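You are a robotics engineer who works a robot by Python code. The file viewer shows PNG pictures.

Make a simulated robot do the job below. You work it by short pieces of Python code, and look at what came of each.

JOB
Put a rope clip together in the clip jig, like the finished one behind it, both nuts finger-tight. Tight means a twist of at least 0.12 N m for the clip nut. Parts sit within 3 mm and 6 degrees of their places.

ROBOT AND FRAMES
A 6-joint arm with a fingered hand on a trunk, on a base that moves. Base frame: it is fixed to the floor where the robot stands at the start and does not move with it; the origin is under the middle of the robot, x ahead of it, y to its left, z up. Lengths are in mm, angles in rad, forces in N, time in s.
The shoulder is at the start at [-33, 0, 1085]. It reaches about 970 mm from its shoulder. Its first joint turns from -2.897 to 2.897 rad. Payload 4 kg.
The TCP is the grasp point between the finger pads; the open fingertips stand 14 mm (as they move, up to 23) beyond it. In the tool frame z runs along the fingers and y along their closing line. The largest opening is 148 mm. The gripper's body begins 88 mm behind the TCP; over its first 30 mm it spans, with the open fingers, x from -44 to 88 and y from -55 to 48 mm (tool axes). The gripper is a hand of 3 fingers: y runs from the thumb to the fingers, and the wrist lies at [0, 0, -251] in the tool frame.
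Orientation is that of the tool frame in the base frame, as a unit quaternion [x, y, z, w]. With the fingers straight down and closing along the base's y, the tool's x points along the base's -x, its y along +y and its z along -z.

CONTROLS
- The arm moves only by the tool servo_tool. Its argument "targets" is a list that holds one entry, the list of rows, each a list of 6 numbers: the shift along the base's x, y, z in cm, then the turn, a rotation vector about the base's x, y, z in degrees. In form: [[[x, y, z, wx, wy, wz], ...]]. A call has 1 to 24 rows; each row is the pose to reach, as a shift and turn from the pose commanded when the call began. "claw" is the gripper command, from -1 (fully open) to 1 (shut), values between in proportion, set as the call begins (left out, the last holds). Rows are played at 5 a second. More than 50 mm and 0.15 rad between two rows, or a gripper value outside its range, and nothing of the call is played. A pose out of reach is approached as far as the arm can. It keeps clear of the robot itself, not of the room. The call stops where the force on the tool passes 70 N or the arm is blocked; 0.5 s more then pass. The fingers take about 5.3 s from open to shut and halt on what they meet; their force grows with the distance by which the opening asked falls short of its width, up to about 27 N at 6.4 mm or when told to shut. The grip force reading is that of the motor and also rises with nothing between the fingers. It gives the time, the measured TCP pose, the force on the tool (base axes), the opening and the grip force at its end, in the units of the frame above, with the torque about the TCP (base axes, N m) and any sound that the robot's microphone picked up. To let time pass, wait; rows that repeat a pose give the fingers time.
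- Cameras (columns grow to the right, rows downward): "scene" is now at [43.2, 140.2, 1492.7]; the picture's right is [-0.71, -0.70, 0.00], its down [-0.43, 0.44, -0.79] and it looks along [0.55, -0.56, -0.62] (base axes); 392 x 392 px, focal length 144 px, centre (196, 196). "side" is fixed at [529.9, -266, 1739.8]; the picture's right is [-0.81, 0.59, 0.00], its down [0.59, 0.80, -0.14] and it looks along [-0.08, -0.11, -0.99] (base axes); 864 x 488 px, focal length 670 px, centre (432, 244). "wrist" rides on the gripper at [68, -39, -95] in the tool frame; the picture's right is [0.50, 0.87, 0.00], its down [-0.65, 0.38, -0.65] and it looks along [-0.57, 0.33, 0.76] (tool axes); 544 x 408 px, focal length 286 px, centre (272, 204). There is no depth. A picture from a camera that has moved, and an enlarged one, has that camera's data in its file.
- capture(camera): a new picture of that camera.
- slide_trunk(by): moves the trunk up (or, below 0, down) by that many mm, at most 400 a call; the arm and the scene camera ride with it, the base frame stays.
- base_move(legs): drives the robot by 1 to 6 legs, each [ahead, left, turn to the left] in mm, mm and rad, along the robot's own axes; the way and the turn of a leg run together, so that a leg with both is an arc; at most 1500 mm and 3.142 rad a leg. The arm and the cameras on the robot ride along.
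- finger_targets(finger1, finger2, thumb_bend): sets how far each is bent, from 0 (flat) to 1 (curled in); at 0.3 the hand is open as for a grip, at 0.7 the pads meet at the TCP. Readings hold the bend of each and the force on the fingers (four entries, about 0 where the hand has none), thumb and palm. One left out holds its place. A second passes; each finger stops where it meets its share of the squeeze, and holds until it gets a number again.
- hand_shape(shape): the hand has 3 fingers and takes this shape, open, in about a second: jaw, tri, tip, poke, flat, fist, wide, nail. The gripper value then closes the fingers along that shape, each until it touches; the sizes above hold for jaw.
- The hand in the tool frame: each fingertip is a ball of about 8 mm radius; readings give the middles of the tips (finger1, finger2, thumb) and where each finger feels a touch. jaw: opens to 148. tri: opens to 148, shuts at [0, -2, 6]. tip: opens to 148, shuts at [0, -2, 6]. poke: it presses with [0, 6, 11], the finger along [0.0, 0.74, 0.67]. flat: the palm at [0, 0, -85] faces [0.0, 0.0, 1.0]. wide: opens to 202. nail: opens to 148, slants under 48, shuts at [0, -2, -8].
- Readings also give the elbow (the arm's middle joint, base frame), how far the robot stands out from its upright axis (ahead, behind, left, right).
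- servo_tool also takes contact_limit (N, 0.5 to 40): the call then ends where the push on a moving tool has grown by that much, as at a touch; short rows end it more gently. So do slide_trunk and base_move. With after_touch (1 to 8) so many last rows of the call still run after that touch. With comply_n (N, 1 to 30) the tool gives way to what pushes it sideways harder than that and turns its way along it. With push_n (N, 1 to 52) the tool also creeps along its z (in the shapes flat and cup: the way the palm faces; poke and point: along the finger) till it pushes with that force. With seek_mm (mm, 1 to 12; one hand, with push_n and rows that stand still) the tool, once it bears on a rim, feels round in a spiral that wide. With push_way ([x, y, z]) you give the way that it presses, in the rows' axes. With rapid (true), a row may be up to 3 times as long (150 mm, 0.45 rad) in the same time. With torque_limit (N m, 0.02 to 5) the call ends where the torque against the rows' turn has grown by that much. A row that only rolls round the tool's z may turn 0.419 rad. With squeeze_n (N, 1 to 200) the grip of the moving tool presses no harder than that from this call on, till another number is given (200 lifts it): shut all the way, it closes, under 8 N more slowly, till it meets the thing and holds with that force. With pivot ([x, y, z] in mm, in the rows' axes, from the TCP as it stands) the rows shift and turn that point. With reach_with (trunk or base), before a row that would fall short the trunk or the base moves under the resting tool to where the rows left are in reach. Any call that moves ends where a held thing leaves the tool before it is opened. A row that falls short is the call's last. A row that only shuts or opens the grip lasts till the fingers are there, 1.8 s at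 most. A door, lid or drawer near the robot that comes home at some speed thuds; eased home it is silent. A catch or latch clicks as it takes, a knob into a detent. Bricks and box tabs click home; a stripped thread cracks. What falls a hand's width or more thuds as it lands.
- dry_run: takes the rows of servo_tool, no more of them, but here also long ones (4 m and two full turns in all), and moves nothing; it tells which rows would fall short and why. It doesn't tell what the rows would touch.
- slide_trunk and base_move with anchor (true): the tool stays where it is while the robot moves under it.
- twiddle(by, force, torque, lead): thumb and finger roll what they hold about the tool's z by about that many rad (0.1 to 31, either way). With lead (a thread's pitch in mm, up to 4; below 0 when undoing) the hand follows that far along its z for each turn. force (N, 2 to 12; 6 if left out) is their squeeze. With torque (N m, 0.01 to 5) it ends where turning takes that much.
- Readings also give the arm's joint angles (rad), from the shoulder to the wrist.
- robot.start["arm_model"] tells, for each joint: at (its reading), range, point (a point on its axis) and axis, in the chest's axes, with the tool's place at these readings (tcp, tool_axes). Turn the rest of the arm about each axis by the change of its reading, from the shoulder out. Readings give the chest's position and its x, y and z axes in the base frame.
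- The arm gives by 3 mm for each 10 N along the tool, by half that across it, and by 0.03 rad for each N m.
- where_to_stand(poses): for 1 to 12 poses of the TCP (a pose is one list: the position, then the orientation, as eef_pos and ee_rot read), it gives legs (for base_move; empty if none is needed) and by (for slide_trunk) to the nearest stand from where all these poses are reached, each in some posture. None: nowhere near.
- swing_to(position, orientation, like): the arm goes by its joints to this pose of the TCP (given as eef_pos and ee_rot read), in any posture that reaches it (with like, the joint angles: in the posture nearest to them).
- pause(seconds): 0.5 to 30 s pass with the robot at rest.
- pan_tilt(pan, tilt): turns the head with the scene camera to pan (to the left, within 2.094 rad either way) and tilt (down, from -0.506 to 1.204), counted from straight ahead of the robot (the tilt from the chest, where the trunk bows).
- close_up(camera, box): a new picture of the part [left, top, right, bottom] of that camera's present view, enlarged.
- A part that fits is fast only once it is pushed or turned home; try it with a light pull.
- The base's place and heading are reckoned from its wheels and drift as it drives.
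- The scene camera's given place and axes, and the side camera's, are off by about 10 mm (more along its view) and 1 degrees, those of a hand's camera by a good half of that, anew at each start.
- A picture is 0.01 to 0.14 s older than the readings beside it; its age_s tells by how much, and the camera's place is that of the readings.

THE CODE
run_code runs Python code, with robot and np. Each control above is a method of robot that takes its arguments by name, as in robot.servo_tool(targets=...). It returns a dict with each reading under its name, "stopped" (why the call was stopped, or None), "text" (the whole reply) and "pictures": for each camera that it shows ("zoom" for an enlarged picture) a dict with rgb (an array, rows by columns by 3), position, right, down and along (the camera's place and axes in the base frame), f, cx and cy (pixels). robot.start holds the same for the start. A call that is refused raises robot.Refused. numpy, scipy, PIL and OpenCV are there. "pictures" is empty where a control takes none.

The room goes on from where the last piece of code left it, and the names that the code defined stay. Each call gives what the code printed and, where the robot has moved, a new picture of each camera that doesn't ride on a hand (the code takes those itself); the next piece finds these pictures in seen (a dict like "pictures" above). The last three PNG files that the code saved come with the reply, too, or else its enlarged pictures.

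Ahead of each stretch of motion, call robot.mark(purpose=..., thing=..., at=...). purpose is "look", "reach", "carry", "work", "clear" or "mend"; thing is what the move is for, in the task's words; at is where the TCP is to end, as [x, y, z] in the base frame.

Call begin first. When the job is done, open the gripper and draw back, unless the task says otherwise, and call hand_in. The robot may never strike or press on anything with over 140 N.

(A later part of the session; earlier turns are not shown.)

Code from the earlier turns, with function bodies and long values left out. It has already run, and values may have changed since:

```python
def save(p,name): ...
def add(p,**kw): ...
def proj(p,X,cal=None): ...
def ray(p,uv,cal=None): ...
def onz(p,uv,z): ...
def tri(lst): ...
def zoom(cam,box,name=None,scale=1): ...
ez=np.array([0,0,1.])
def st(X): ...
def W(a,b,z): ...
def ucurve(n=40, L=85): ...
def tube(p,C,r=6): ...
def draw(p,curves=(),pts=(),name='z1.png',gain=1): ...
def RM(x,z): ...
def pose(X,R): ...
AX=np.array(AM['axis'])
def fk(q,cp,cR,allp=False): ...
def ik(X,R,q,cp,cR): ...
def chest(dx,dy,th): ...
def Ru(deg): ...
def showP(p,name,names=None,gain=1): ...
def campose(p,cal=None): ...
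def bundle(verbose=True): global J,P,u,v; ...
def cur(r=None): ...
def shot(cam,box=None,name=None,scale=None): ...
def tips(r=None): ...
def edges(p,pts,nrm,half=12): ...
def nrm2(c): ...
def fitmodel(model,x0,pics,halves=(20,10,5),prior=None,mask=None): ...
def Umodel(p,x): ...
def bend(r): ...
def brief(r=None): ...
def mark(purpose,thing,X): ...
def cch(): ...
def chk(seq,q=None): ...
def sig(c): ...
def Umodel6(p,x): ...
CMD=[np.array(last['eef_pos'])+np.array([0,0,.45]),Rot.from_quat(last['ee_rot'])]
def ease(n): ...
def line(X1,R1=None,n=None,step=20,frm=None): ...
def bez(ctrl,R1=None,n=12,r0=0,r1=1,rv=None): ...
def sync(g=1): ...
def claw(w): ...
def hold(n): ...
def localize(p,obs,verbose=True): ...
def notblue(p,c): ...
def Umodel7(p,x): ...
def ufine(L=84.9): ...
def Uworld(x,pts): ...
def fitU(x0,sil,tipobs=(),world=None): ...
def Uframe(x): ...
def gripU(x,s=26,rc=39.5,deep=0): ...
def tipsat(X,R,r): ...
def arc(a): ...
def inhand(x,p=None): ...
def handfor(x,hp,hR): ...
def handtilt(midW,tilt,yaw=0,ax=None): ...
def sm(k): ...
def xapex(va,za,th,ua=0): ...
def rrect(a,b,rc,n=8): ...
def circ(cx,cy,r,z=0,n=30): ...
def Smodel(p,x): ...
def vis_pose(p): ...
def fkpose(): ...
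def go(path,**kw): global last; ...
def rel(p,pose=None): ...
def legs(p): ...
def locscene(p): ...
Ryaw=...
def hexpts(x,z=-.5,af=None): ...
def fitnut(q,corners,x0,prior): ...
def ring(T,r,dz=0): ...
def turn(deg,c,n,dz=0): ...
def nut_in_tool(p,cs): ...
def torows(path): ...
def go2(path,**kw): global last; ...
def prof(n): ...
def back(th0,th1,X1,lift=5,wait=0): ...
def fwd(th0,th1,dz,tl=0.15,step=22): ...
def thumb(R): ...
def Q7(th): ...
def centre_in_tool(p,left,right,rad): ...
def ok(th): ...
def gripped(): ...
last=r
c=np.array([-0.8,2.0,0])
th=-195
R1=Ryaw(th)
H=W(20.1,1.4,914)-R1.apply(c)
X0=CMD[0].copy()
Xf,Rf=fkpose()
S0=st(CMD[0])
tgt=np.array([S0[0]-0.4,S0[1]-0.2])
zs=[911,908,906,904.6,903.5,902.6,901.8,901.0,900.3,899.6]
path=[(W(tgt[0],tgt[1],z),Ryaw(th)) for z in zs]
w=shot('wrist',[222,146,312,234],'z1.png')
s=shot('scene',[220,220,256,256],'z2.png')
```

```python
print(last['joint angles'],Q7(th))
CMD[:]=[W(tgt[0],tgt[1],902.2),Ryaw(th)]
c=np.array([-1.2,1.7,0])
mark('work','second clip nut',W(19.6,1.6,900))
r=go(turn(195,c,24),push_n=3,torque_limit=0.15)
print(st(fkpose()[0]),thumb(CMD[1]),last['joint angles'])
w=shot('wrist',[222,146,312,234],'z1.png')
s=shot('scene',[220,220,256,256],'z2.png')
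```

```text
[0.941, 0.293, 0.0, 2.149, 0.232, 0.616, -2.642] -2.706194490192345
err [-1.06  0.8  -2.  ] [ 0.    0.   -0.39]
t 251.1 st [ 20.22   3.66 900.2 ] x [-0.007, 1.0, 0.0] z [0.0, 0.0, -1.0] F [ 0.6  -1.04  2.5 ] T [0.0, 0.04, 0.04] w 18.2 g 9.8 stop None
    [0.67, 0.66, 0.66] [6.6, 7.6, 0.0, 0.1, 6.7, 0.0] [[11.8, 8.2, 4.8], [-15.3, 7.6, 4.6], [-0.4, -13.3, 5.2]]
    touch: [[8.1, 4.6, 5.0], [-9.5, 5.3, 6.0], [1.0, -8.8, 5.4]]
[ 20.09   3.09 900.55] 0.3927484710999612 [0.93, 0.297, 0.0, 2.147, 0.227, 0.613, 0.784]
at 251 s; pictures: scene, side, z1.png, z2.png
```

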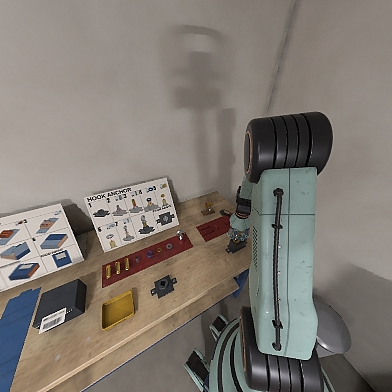

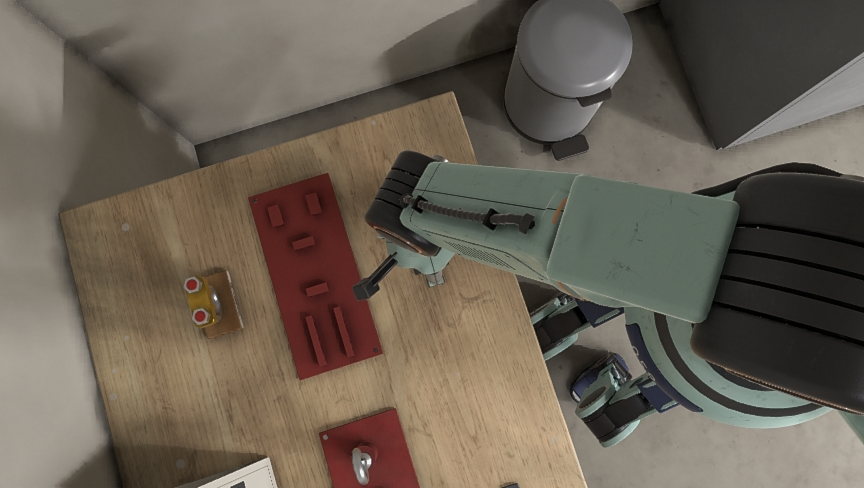

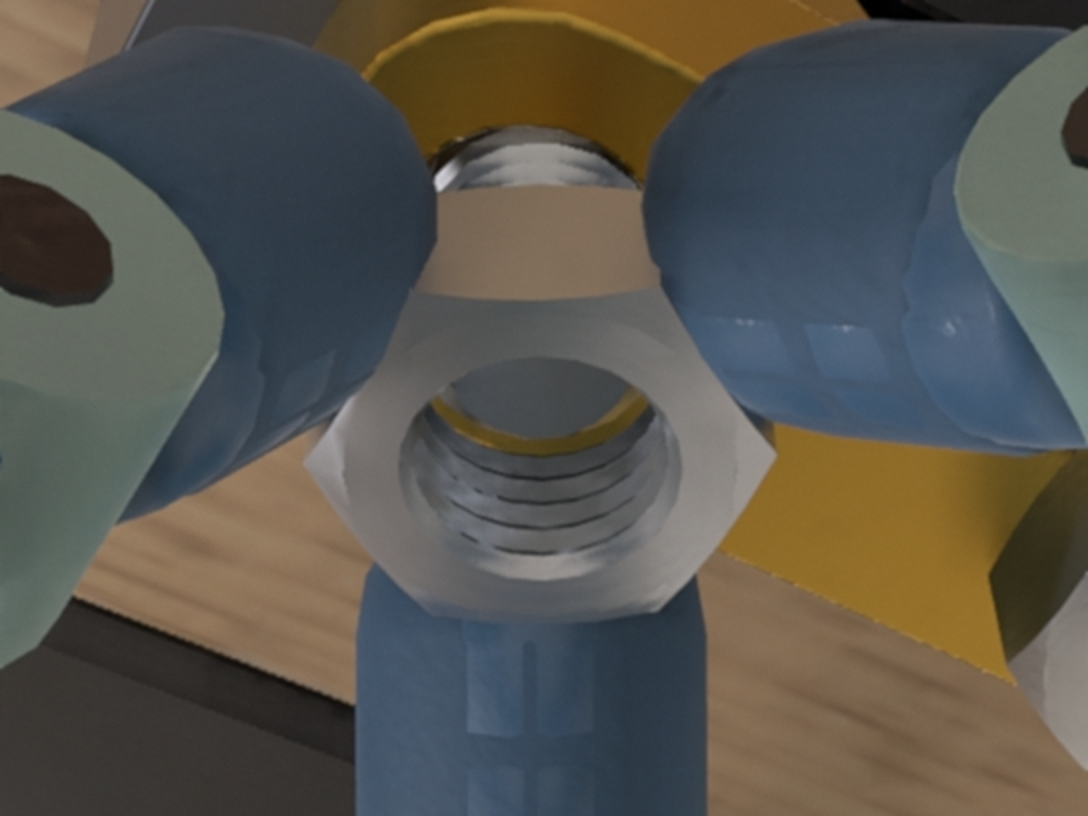

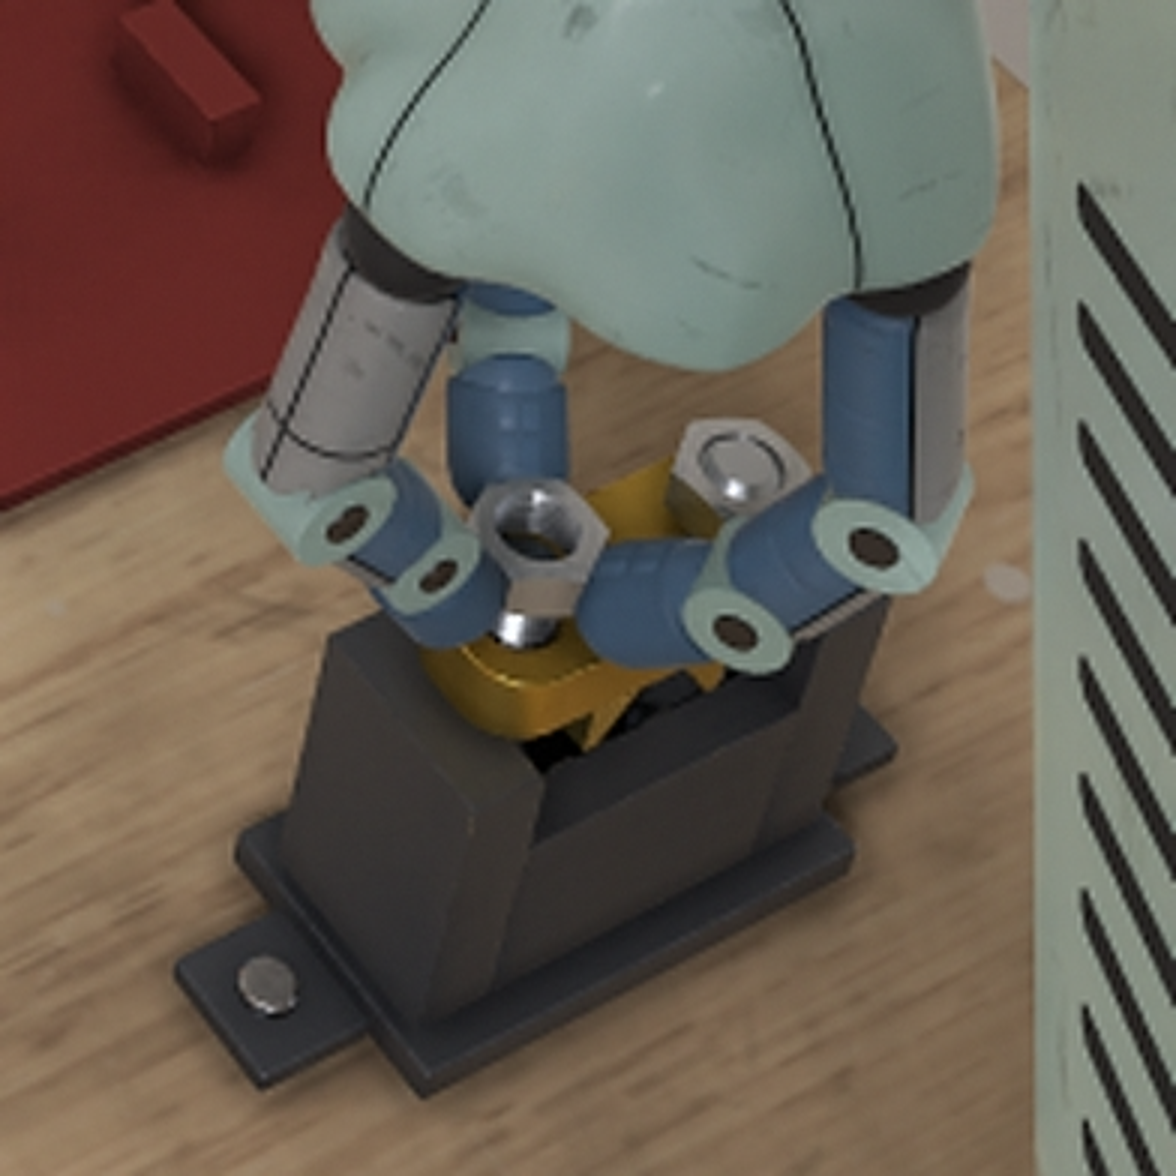

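```python
def Q7(th): return -0.35+0.072+np.radians(th+60)
CMD[:]=[W(20.9,3.0,899.8),Ryaw(0)]
r=go2(turn(105,c,13,dz=-0.5),torque_limit=0.15); th=105
if ok(th):
    AX=(19.3,1.4)
    r=back(105,-195,W(*AX,901.0),lift=3,wait=1); th=-195
    brief(); print(st(fkpose()[0]))
w=shot('wrist',[222,146,312,234],'z1.png')
s=shot('scene',[220,220,256,256],'z2.png')
```

```text
t 254.1 err [-0.95 -0.08  0.6 ] q7 2.595 F [ 2.25 -0.53  2.9 ] Tz 0.07 w 17.4 [8.6, 9.6, 8.6] [15.1 17.  12.7] None 
t 258.3 err [-0.4   0.48  0.  ] q7 -2.644 F [-0.19  0.7   0.5 ] Tz 0.0 w 25.5 [0.1, 0.0, 0.0] [21.3 20.6 22.1] None 
t 258.3 st [ 18.9    1.88 901.  ] x [-0.261, -0.965, -0.002] z [0.002, 0.001, -1.0] F [-0.19  0.7   0.5 ] T [0.02, 0.02, 0.0] w 25.5 g 0.0 stop None
    [0.63, 0.63, 0.63] [0.1, 0.0, 0.1, 0.0, 0.0, 0.0] [[18.9, 9.9, 5.6], [-18.0, 10.1, 5.9], [-0.7, -22.1, 5.6]]
Traceback (most recent call last):
  File "code90", line 7, in <module>
    brief(); print(st(fkpose()[0]))
                      ~~~~~~^^
  File "code47", line 5, in fkpose
    X,R=fk(np.array(last['joint angles']),*cch());return X,Rot.from_matrix(R)
        ~~^^^^^^^^^^^^^^^^^^^^^^^^^^^^^^^^^^^^^^^
  File "code10", line 13, in fk
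    Ri=Rot.from_rotvec(AX[i]/np.linalg.norm(AX[i])*(q[i]-AT[i])).as_matrix()
       ~~~~~~~~~~~~~~~^^^^^^^^^^^^^^^^^^^^^^^^^^^^^^^^^^^^^^^^^^
ValueError: Expected `rot_vec` to have shape (3,) or (N, 3), got ()
at 258 s; pictures: scene, side
```

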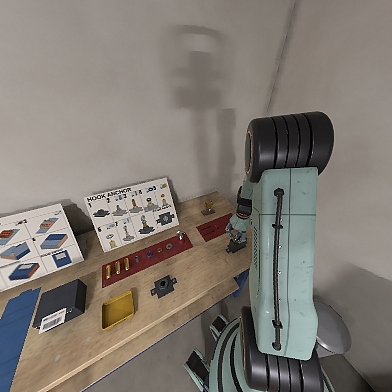

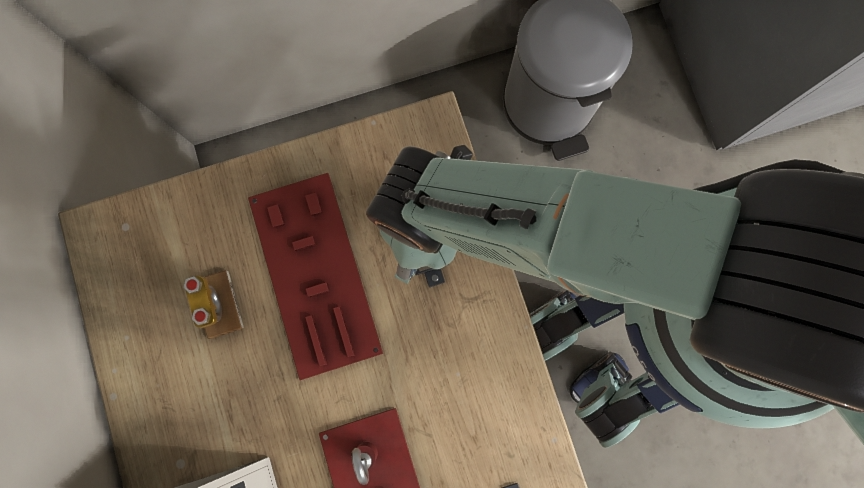

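```python
LAX=AX
am_=robot.start['arm_model']; print(type(am_), list(am_.keys()) if isinstance(am_,dict) else am_[:1])
js=am_['joints'] if isinstance(am_,dict) else am_
AX=np.array([j['axis'] for j in js],float)
print(st(fkpose()[0]))
w=shot('wrist',[222,146,312,234],'z1.png')
s=shot('scene',[220,220,256,256],'z2.png')
```

```text
<class 'dict'> ['at', 'range', 'point', 'axis', 'slides', 'tcp', 'tool_axes']
Traceback (most recent call last):
  File "code91", line 3, in <module>
    js=am_['joints'] if isinstance(am_,dict) else am_
       ~~~^^^^^^^^^^
KeyError: 'joints'
at 258 s; pictures: none, as the robot has not moved
```

```python
AX=np.array(am_['axis'],float)
print(st(fkpose()[0]))
w=shot('wrist',[222,146,312,234],'z1.png')
s=shot('scene',[220,220,256,256],'z2.png')
```

```text
[ 18.21   1.36 900.45]
at 258 s; pictures: z1.png, z2.png
```

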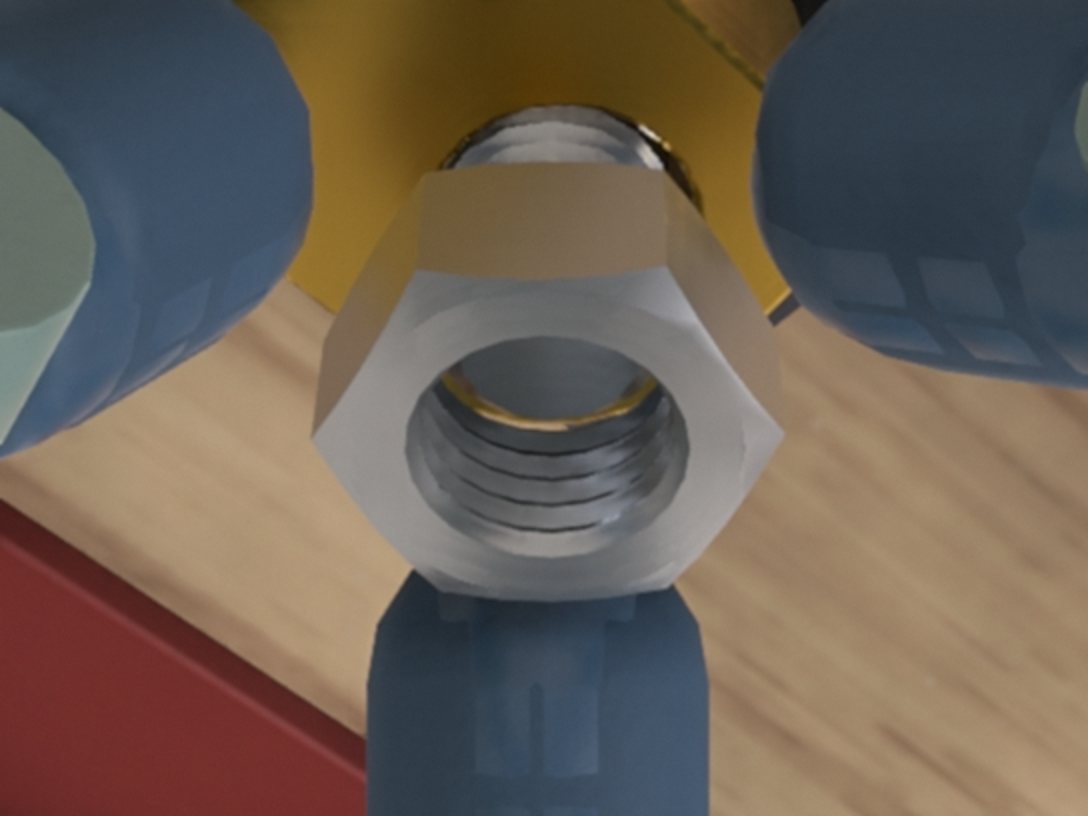

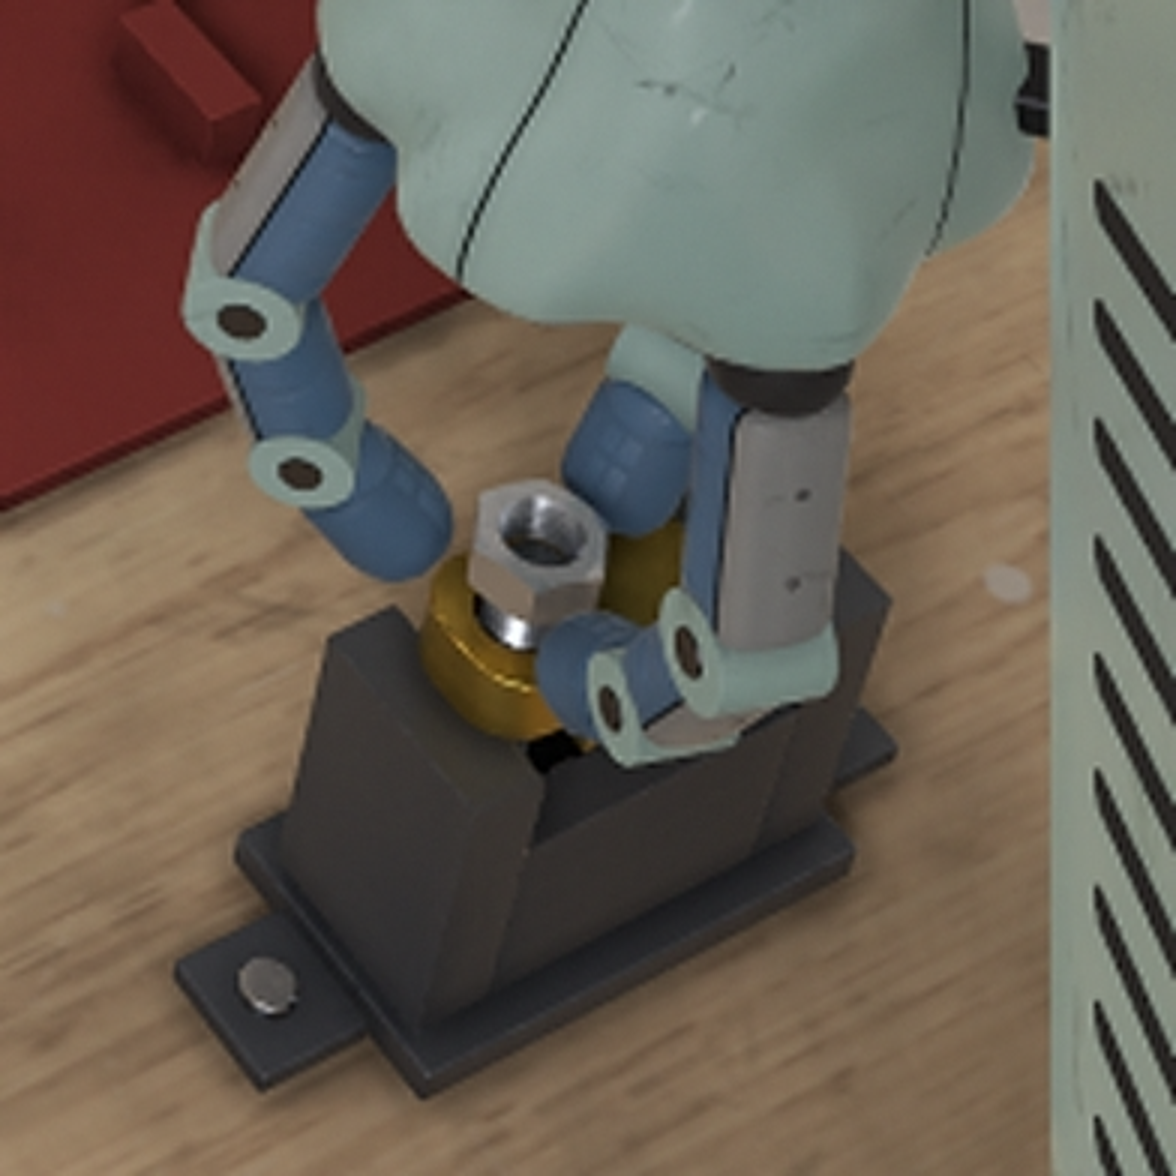

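```python
LAX=(19.8,1.0)
mark('work','second clip nut',W(*LAX,898))
def stroke(z0,znext,lift=4):
    global th
    go2([(W(*LAX,z0),Ryaw(-195))],claw=1,squeeze_n=7)
    if not(ok(-195) and gripped()): print('no grip'); return False
    print('   touch',last.get('touch'))
    fwd(-195,105,1.4,step=18)
    print('   touch',last.get('touch'))
    if not ok(105): th=np.degrees(last['joint angles'][6]-Q7(0)); return False
    th=105
    back(105,-195,W(*LAX,znext),lift=lift,wait=1)
    if not ok(-195): return False
    th=-195; return True
for z0,z1 in [(901,900),(900,899.5),(899.5,899.5)]:
    if not stroke(z0,z1): break
print(th,st(fkpose()[0]))
w=shot('wrist',[222,136,312,224],'z1.png')
s=shot('scene',[220,220,256,256],'z2.png')
```

```text
t 259.3 err [-2.01 -0.22  0.3 ] q7 -2.641 F [ 0.54 -0.28  0.3 ] Tz 0.0 w 15.4 [6.3, 6.0, 6.0] [15.2 16.5 15.5] None 
   touch [[7.6, 5.0, 6.7], [-8.3, 5.0, 4.4], [0.1, -9.2, 5.9]]
t 263.5 err [-0.81 -0.73 -1.  ] q7 2.606 F [-0.    0.32  0.  ] Tz 0.02 w 15.3 [5.9, 5.7, 5.6] [15.2 15.6 15.5] None 
   touch [[7.9, 5.9, 5.5], [-9.1, 4.1, 5.5], [0.0, -9.0, 6.2]]
t 268.0 err [-1.15 -0.51  0.2 ] q7 -2.632 F [-0.    0.63  0.  ] Tz 0.02 w 24.0 [0.0, 0.0, 0.0] [20.2 20.4 20. ] None 
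t 269.3 err [-1.22 -0.38 -0.3 ] q7 -2.628 F [ 0.95 -0.32 -0.3 ] Tz 0.02 w 14.7 [6.6, 6.3, 6.0] [15.  16.7 14.8] None 
   touch [[8.5, 3.9, 6.6], [-9.0, 4.7, 6.5], [-0.2, -9.5, 6.0]]
t 273.5 err [-0.62  0.16 -0.8 ] q7 2.594 F [ 0.1  -0.66 -0.2 ] Tz -0.02 w 15.3 [6.2, 5.9, 5.9] [15.  15.6 14.8] None 
   touch [[8.6, 4.9, 6.4], [-9.0, 3.6, 5.6], [0.4, -9.2, 6.2]]
t 278.0 err [-1.    2.18 -0.4 ] q7 -2.634 F [0.73 0.29 0.3 ] Tz -0.01 w 25.2 [0.1, 0.0, 0.0] [21.  20.3 21.3] None 
t 279.0 err [-0.81  1.8  -0.4 ] q7 -2.632 F [ 0.41 -0.66 -0.3 ] Tz 0.02 w 15.7 [5.1, 3.9, 3.6] [15.2 16.4 14.9] None 
   touch [[7.7, 5.2, 6.4], [-8.9, 5.0, 5.4], [-0.5, -8.9, 4.6]]
t 283.3 err [-1.15  0.13 -0.8 ] q7 2.594 F [ 0.76  0.06 -0.2 ] Tz 0.03 w 14.7 [4.5, 4.5, 4.2] [15.2 16.4 15.1] None 
   touch [[8.9, 4.5, 5.9], [-8.2, 3.8, 6.1], [-0.5, -8.6, 6.1]]
t 287.7 err [-0.58 -1.01  0.  ] q7 -2.642 F [-0.19  0.06 -0.3 ] Tz 0.01 w 25.5 [0.0, 0.0, 0.0] [20.5 20.3 20. ] None 
-195 [ 18.28   0.66 899.79]
at 288 s; pictures: scene, side, z1.png, z2.png
```

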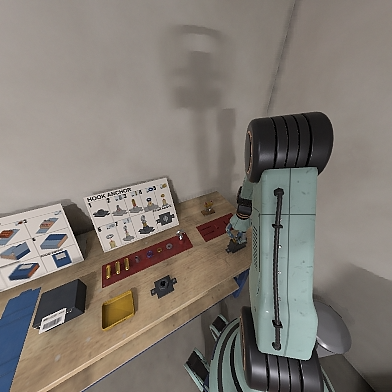

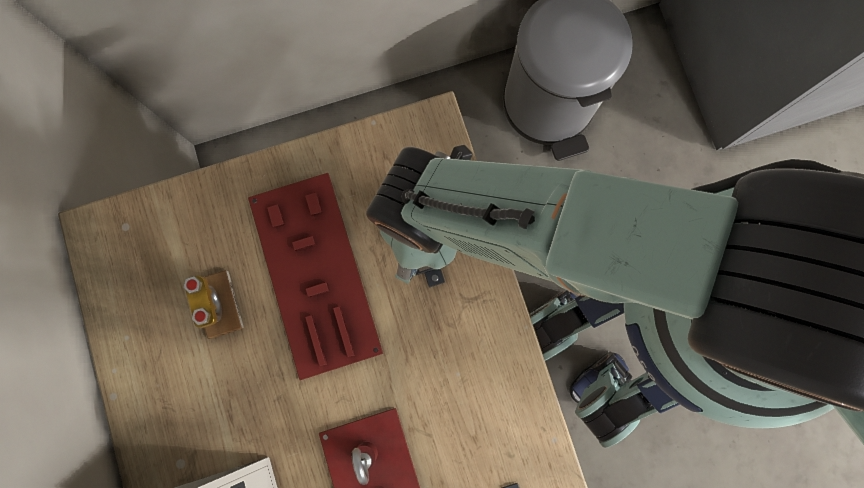

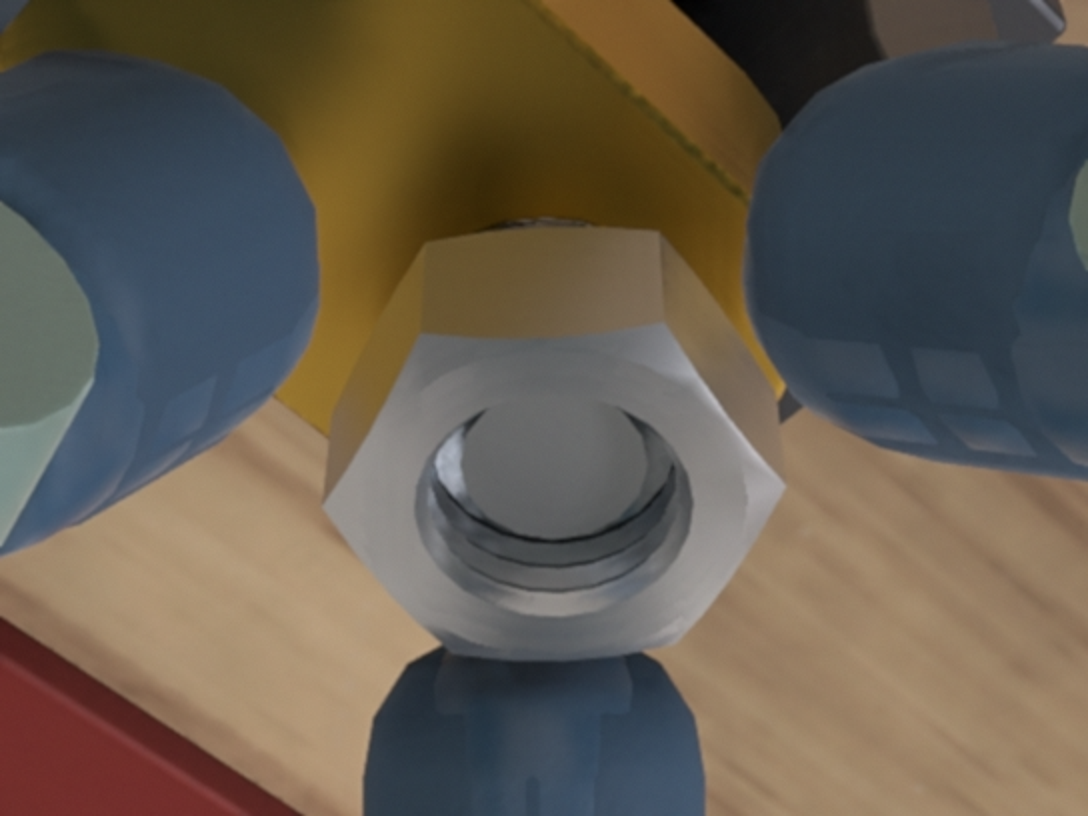

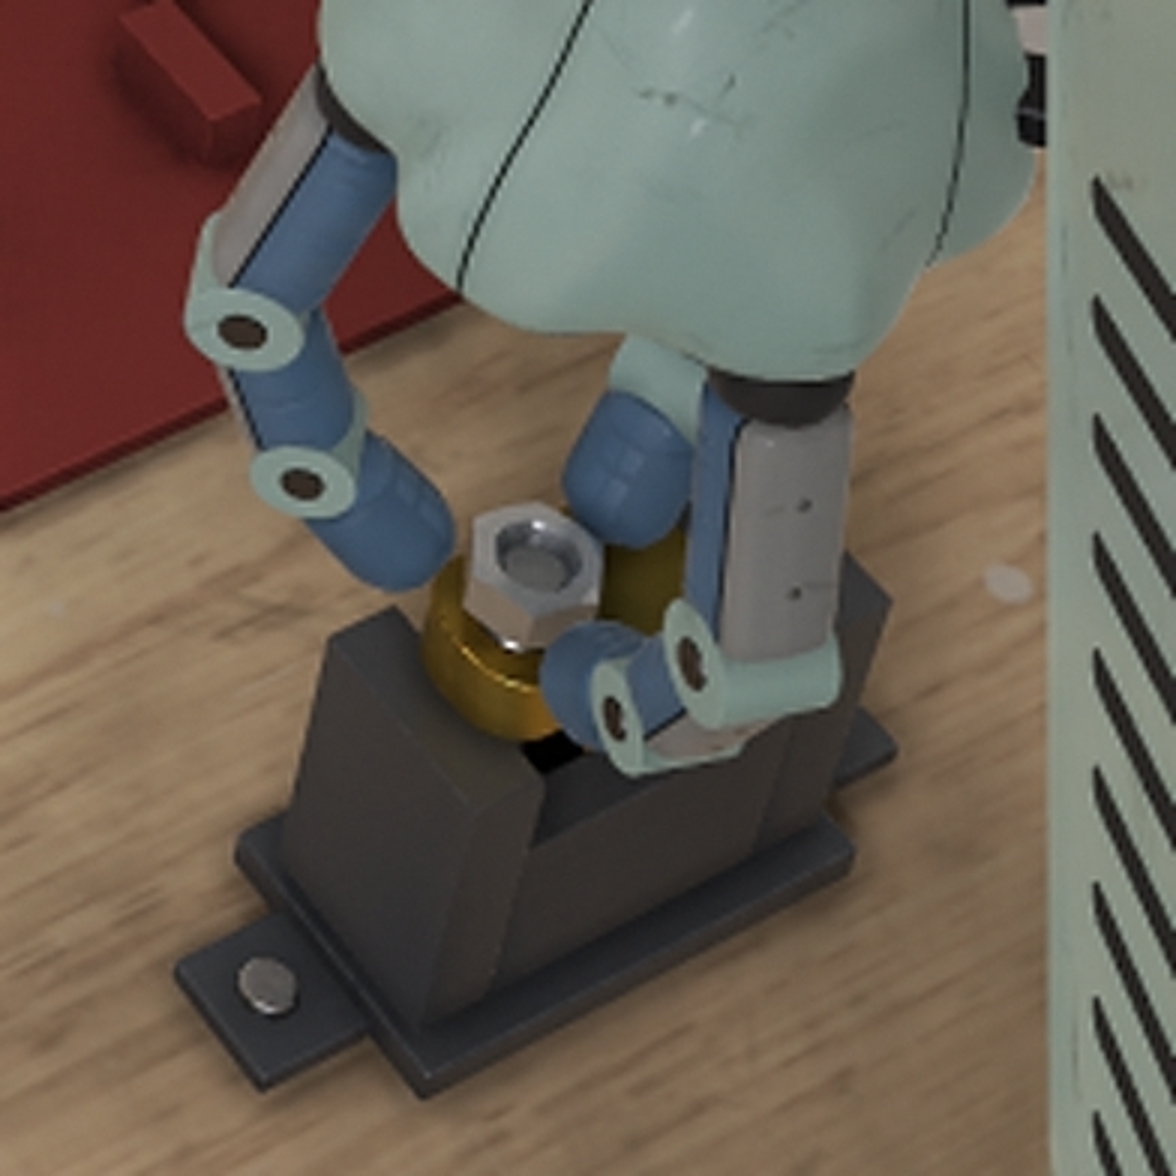

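```python
LAX=(20.4,1.1)
for z0,z1 in [(899.5,899.3),(899.3,899.0),(899.0,898.6)]:
    if not stroke(z0,z1): break
print(th,st(fkpose()[0]))
w=shot('wrist',[222,136,312,224],'z1.png')
s=shot('scene',[220,220,256,256],'z2.png')
```

```text
t 288.7 err [-1.44  0.66 -0.6 ] q7 -2.635 F [-0.47 -1.42  0.2 ] Tz -0.01 w 16.4 [4.3, 4.1, 3.8] [16.  16.2 15.2] None 
   touch [[9.0, 5.1, 5.3], [-9.0, 3.4, 5.8], [0.1, -8.4, 4.1]]
t 292.9 err [-0.81  0.03 -0.1 ] q7 2.599 F [-0.13  0.89  0.6 ] Tz 0.02 w 16.4 [3.9, 4.3, 3.9] [16.  16.2 15.2] None 
   touch [[8.9, 5.1, 4.9], [-9.4, 4.4, 6.8], [0.0, -8.6, 5.7]]
t 297.3 err [-0.65 -0.13 -1.5 ] q7 -2.634 F [-0.51 -0.25  1.2 ] Tz 0.02 w 25.0 [0.1, 0.1, 0.0] [19.4 19.8 19.7] None 
t 298.4 err [-0.68 -0.23 -1.6 ] q7 -2.63 F [ 0.19 -1.01  0.2 ] Tz 0.03 w 16.1 [4.7, 4.5, 4.1] [15.3 14.6 16.5] None 
   touch [[9.2, 4.8, 5.6], [-8.2, 4.3, 5.8], [0.0, -9.7, 6.4]]
t 302.5 err [-0.99 -0.54 -0.3 ] q7 2.601 F [-0.66 -0.41  0.2 ] Tz 0.05 w 16.1 [6.5, 6.0, 5.1] [15.3 14.5 15.3] None 
   touch [[9.6, 4.7, 5.8], [-8.5, 3.5, 6.4], [0.7, -9.9, 4.3]]
t 307.1 err [0.21 0.85 1.6 ] q7 -2.627 F [-0.44 -1.01 -0.3 ] Tz -0.03 w 24.8 [0.0, 0.1, 0.1] [20.6 19.3 21.7] None 
t 308.2 err [0.21 0.85 1.1 ] q7 -2.627 F [-0.16 -0.16 -0.1 ] Tz 0.01 w 17.5 [4.6, 4.3, 4.1] [14.8 14.9 18. ] None 
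   touch [[7.6, 5.9, 6.3], [-8.6, 4.6, 5.6], [0.7, -10.9, 6.8]]
t 312.4 err [-0.14 -0.51  0.3 ] q7 2.599 F [-0.09 -0.28 -0.4 ] Tz 0.04 w 16.6 [4.7, 4.1, 4.7] [14.8 14.9 15.8] None 
   touch [[7.6, 4.3, 5.5], [-8.2, 3.7, 6.8], [-0.1, -11.3, 6.5]]
t 316.9 err [-0.46  0.75 -0.4 ] q7 -2.63 F [-0.47 -0.47 -0.2 ] Tz -0.01 w 25.7 [0.1, 0.0, 0.0] [21.4 20.9 20.9] None 
-195 [ 19.6   0.7 899. ]
at 317 s; pictures: scene, side, z1.png, z2.png
```

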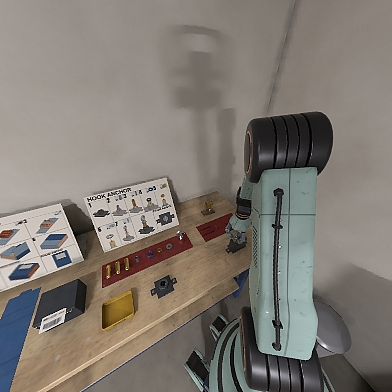

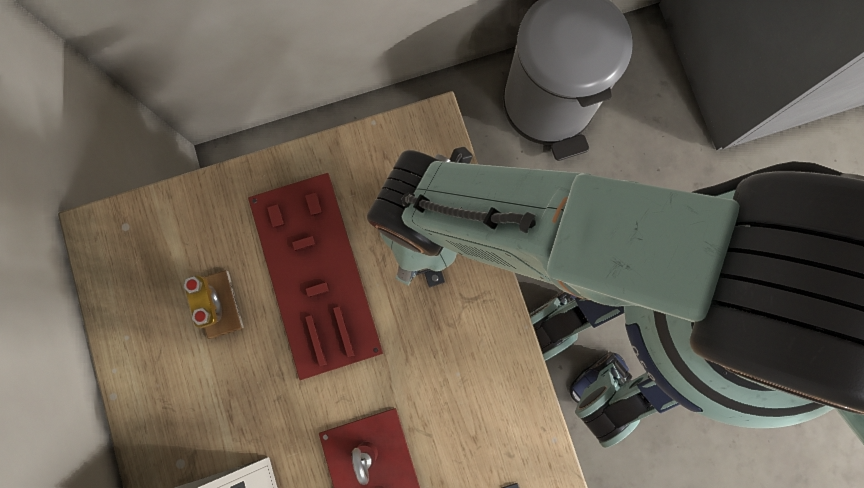

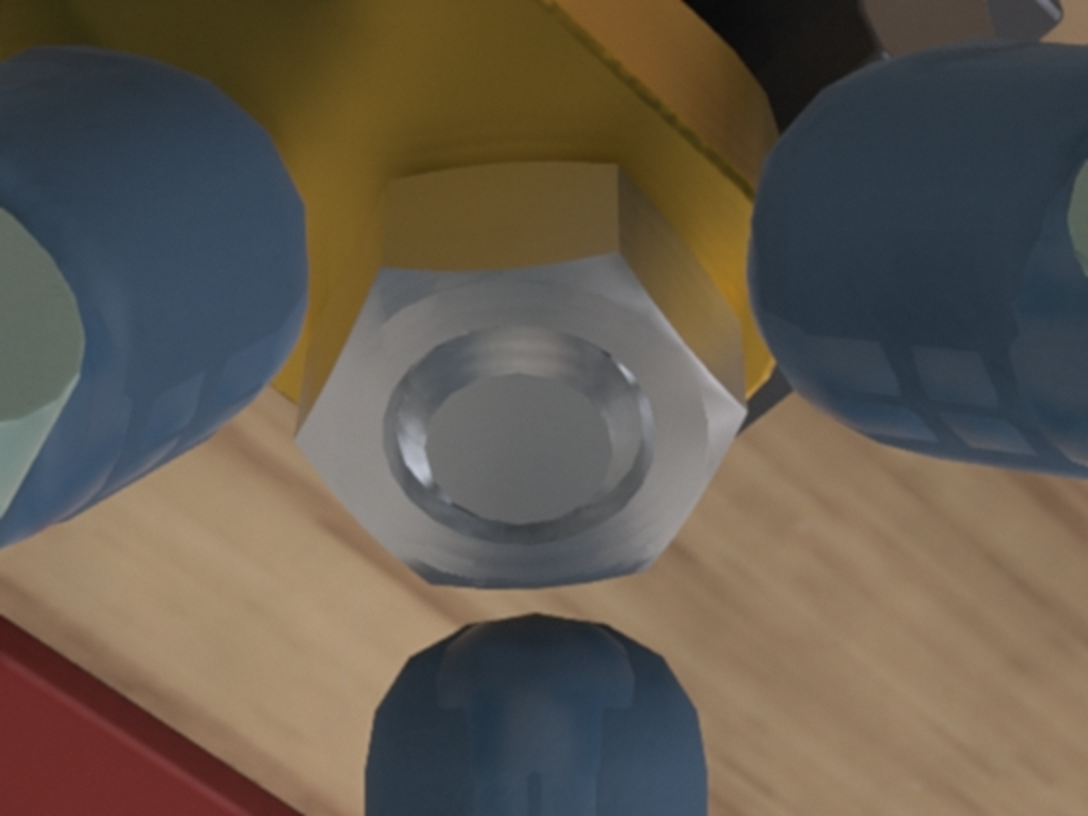

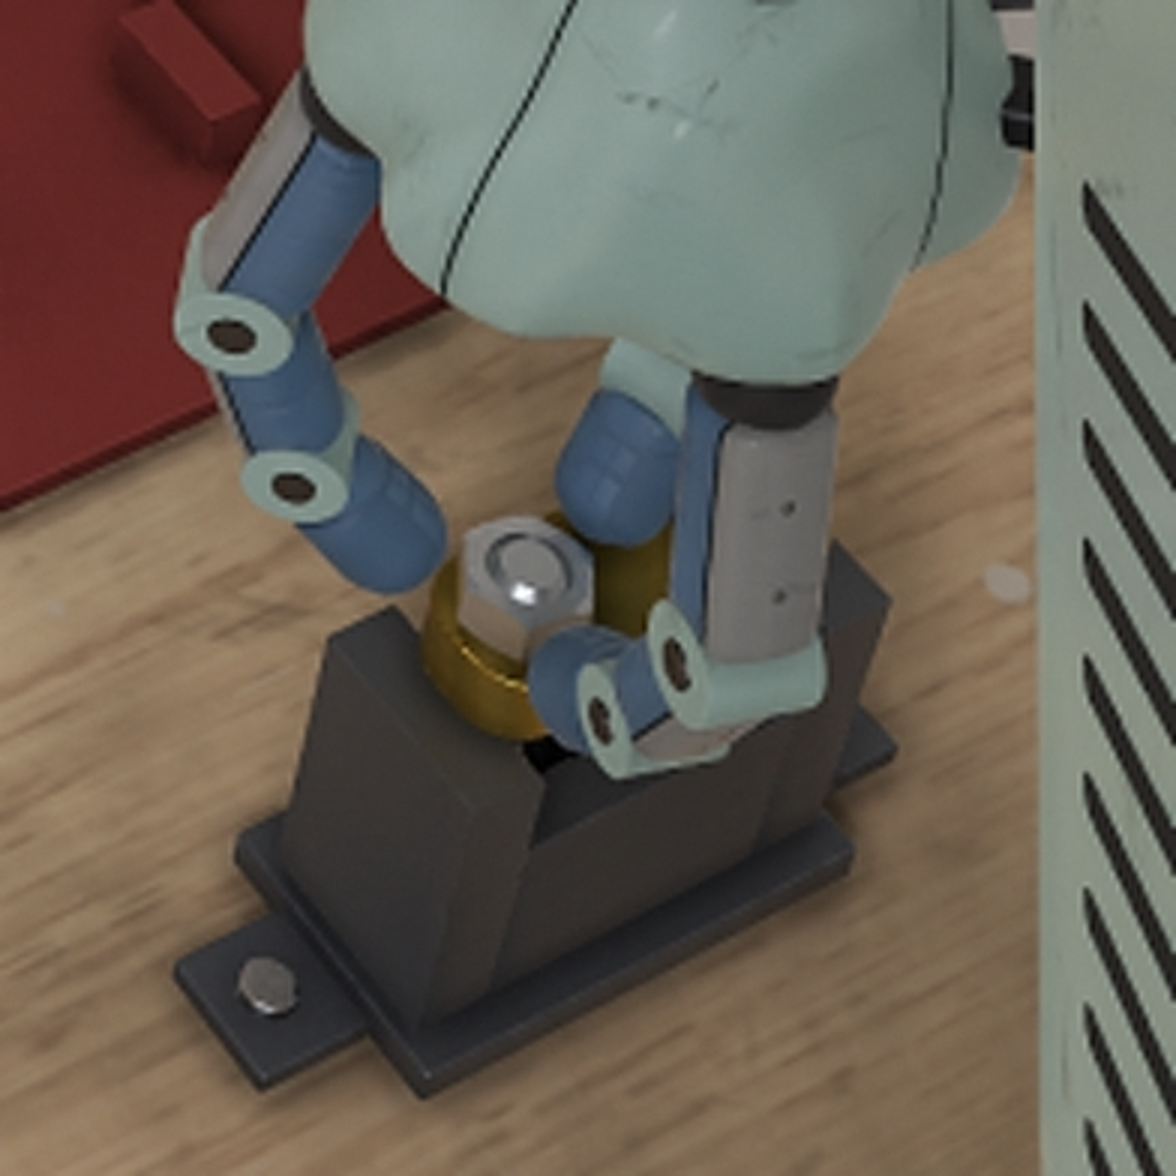

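```python
LAX=(19.9,1.1); th=-198
mark('work','second clip nut',W(*LAX,896.5))
go2([(W(*LAX,897.6),Ryaw(th))]*2,claw=1,squeeze_n=13); print(last.get('touch'))
if ok(th) and gripped() and max(t[2] for t in last['touch'])<9:
    r=fwd(th,th+108,1.2,tl=0.2,step=5)
    th=np.degrees(last['joint angles'][6]-Q7(0))
    brief(); print(th,st(fkpose()[0]))
w5=shot('wrist',[222,136,312,224],'z1.png')
s=shot('scene',[220,220,256,256],'z2.png')
```

```text
t 317.8 err [-2.3   0.06  0.7 ] q7 -2.677 F [ 0.92  0.22 -0.2 ] Tz -0.01 w 14.9 [3.1, 2.7, 2.2] [15.6 16.1 15.9] None 
[[7.1, 4.6, 5.9], [-8.8, 5.3, 6.0], [-0.2, -9.0, 5.6]]
at 318 s; pictures: scene, side, z1.png, z2.png
```

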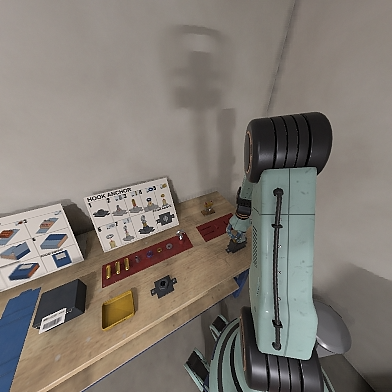

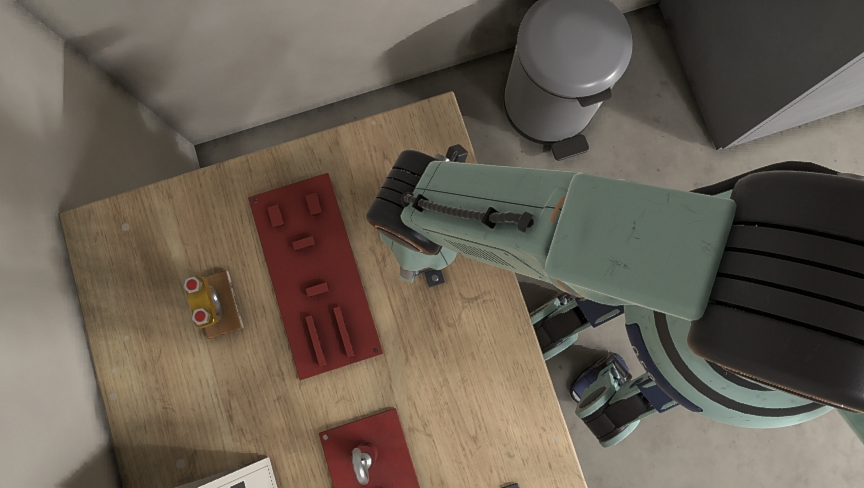

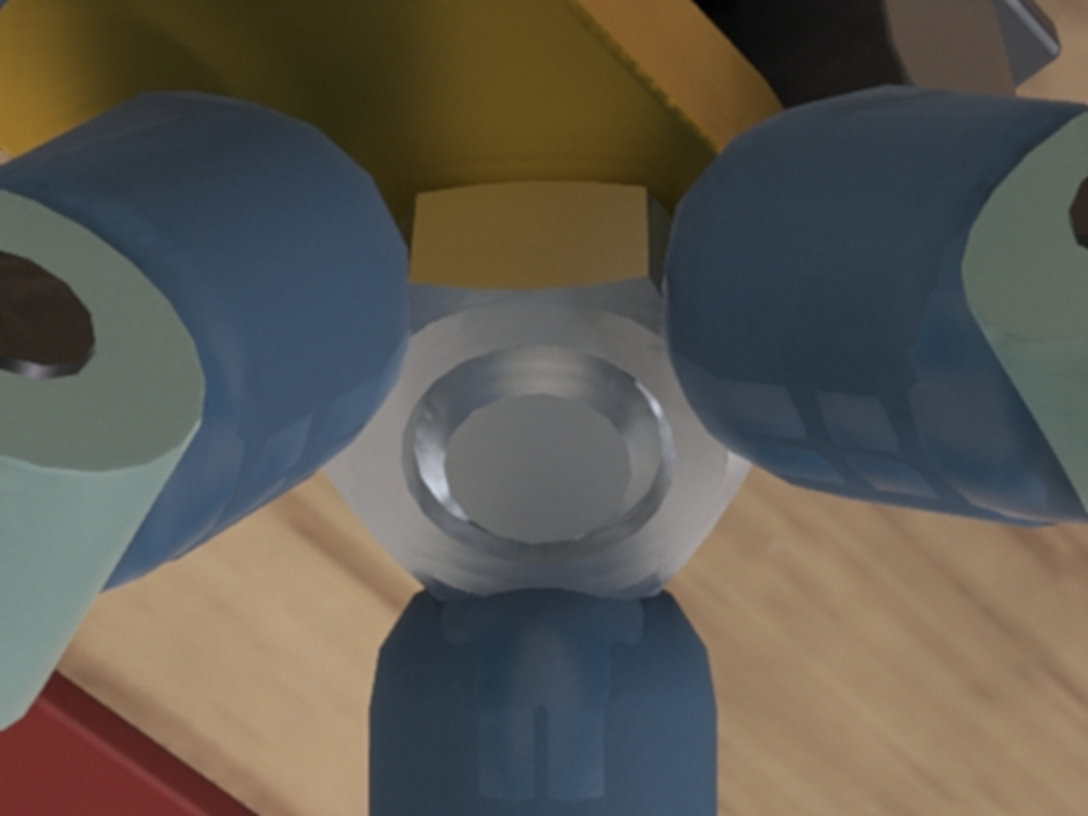

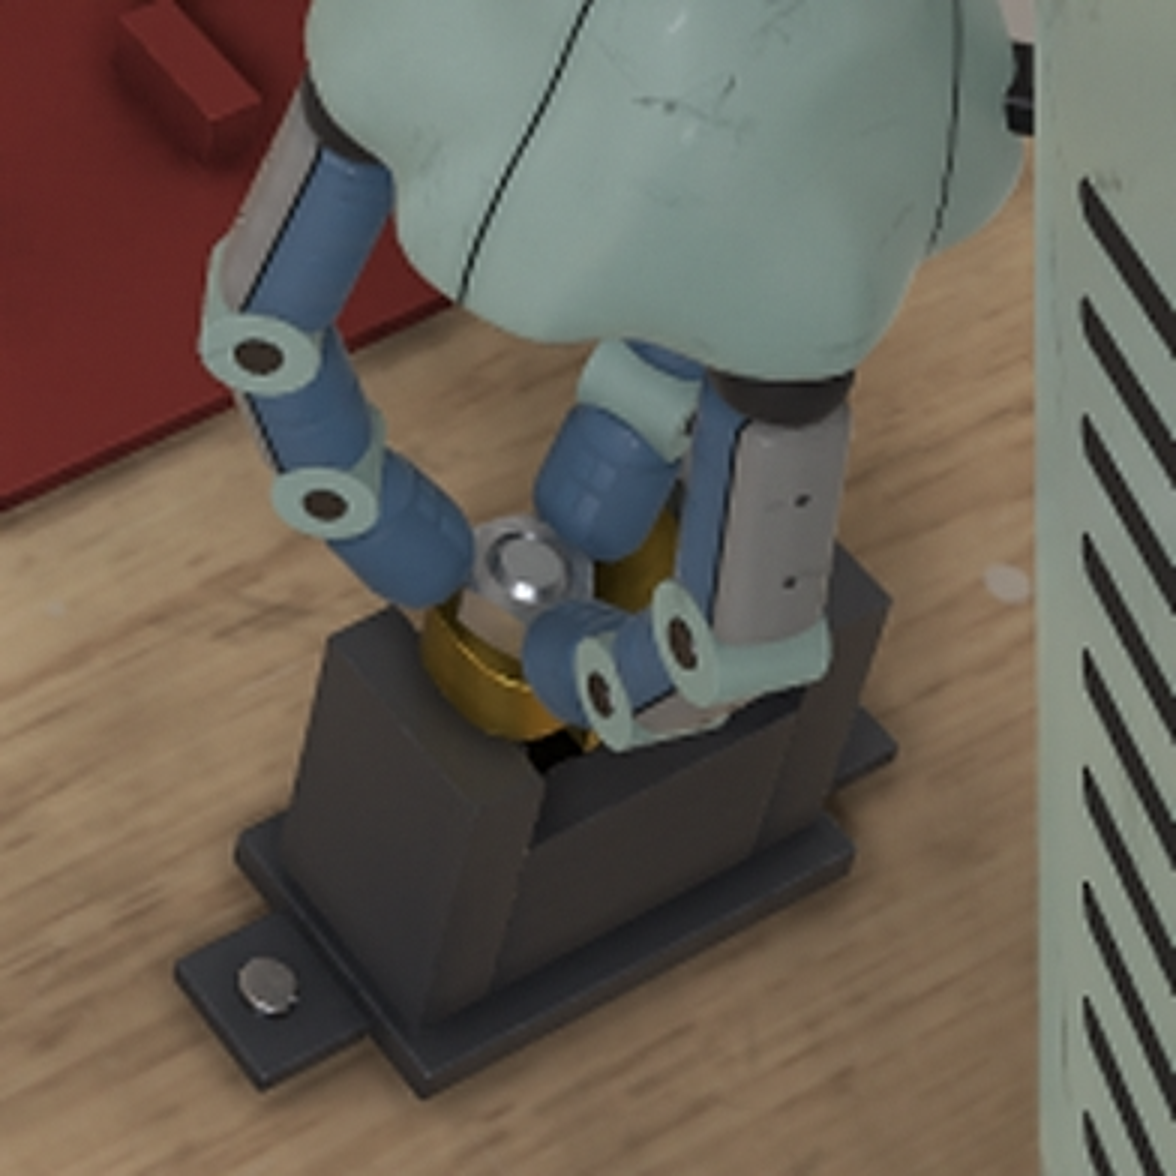

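```python
r=fwd(th,th+108,1.4,tl=0.2,step=5)
th=np.degrees(last['joint angles'][6]-Q7(0))
brief(); print(th,st(fkpose()[0]))
w6=shot('wrist',[222,136,312,224],'z1.png')
s=shot('scene',[220,220,256,256],'z2.png')
```

```text
t 322.6 err [-1.16 -0.32  0.6 ] q7 -1.407 F [ 0.38  0.19 -0.4 ] Tz 0.24 w 16.4 [14.0, 12.4, 13.3] [14.6 14.2 15.2] stopped in row 17: the torque grew by the amount asked; the commanded pose is now the measured one 
t 322.6 st [ 18.74   0.78 896.8 ] x [0.823, -0.568, -0.001] z [-0.002, -0.001, -1.0] F [ 0.38  0.19 -0.4 ] T [0.06, -0.02, 0.24] w 16.4 g 12.8 stop stopped in row 17: the torque grew by the amount asked; the commanded pose is now the measured one
    [0.66, 0.67, 0.65] [14.0, 12.4, 0.0, 0.1, 13.3, 0.0] [[13.0, 6.7, 6.0], [-11.9, 7.7, 6.1], [-0.2, -15.2, 5.1]]
    touch: [[8.1, 4.6, 6.4], [-8.7, 5.4, 4.9], [1.0, -9.8, 5.5]]
    stopped in row 17: the torque grew by the amount asked; the commanded pose is now the measured one
-124.68693507026995 [ 18.83   0.88 897.13]
at 323 s; pictures: scene, side, z1.png, z2.png
```

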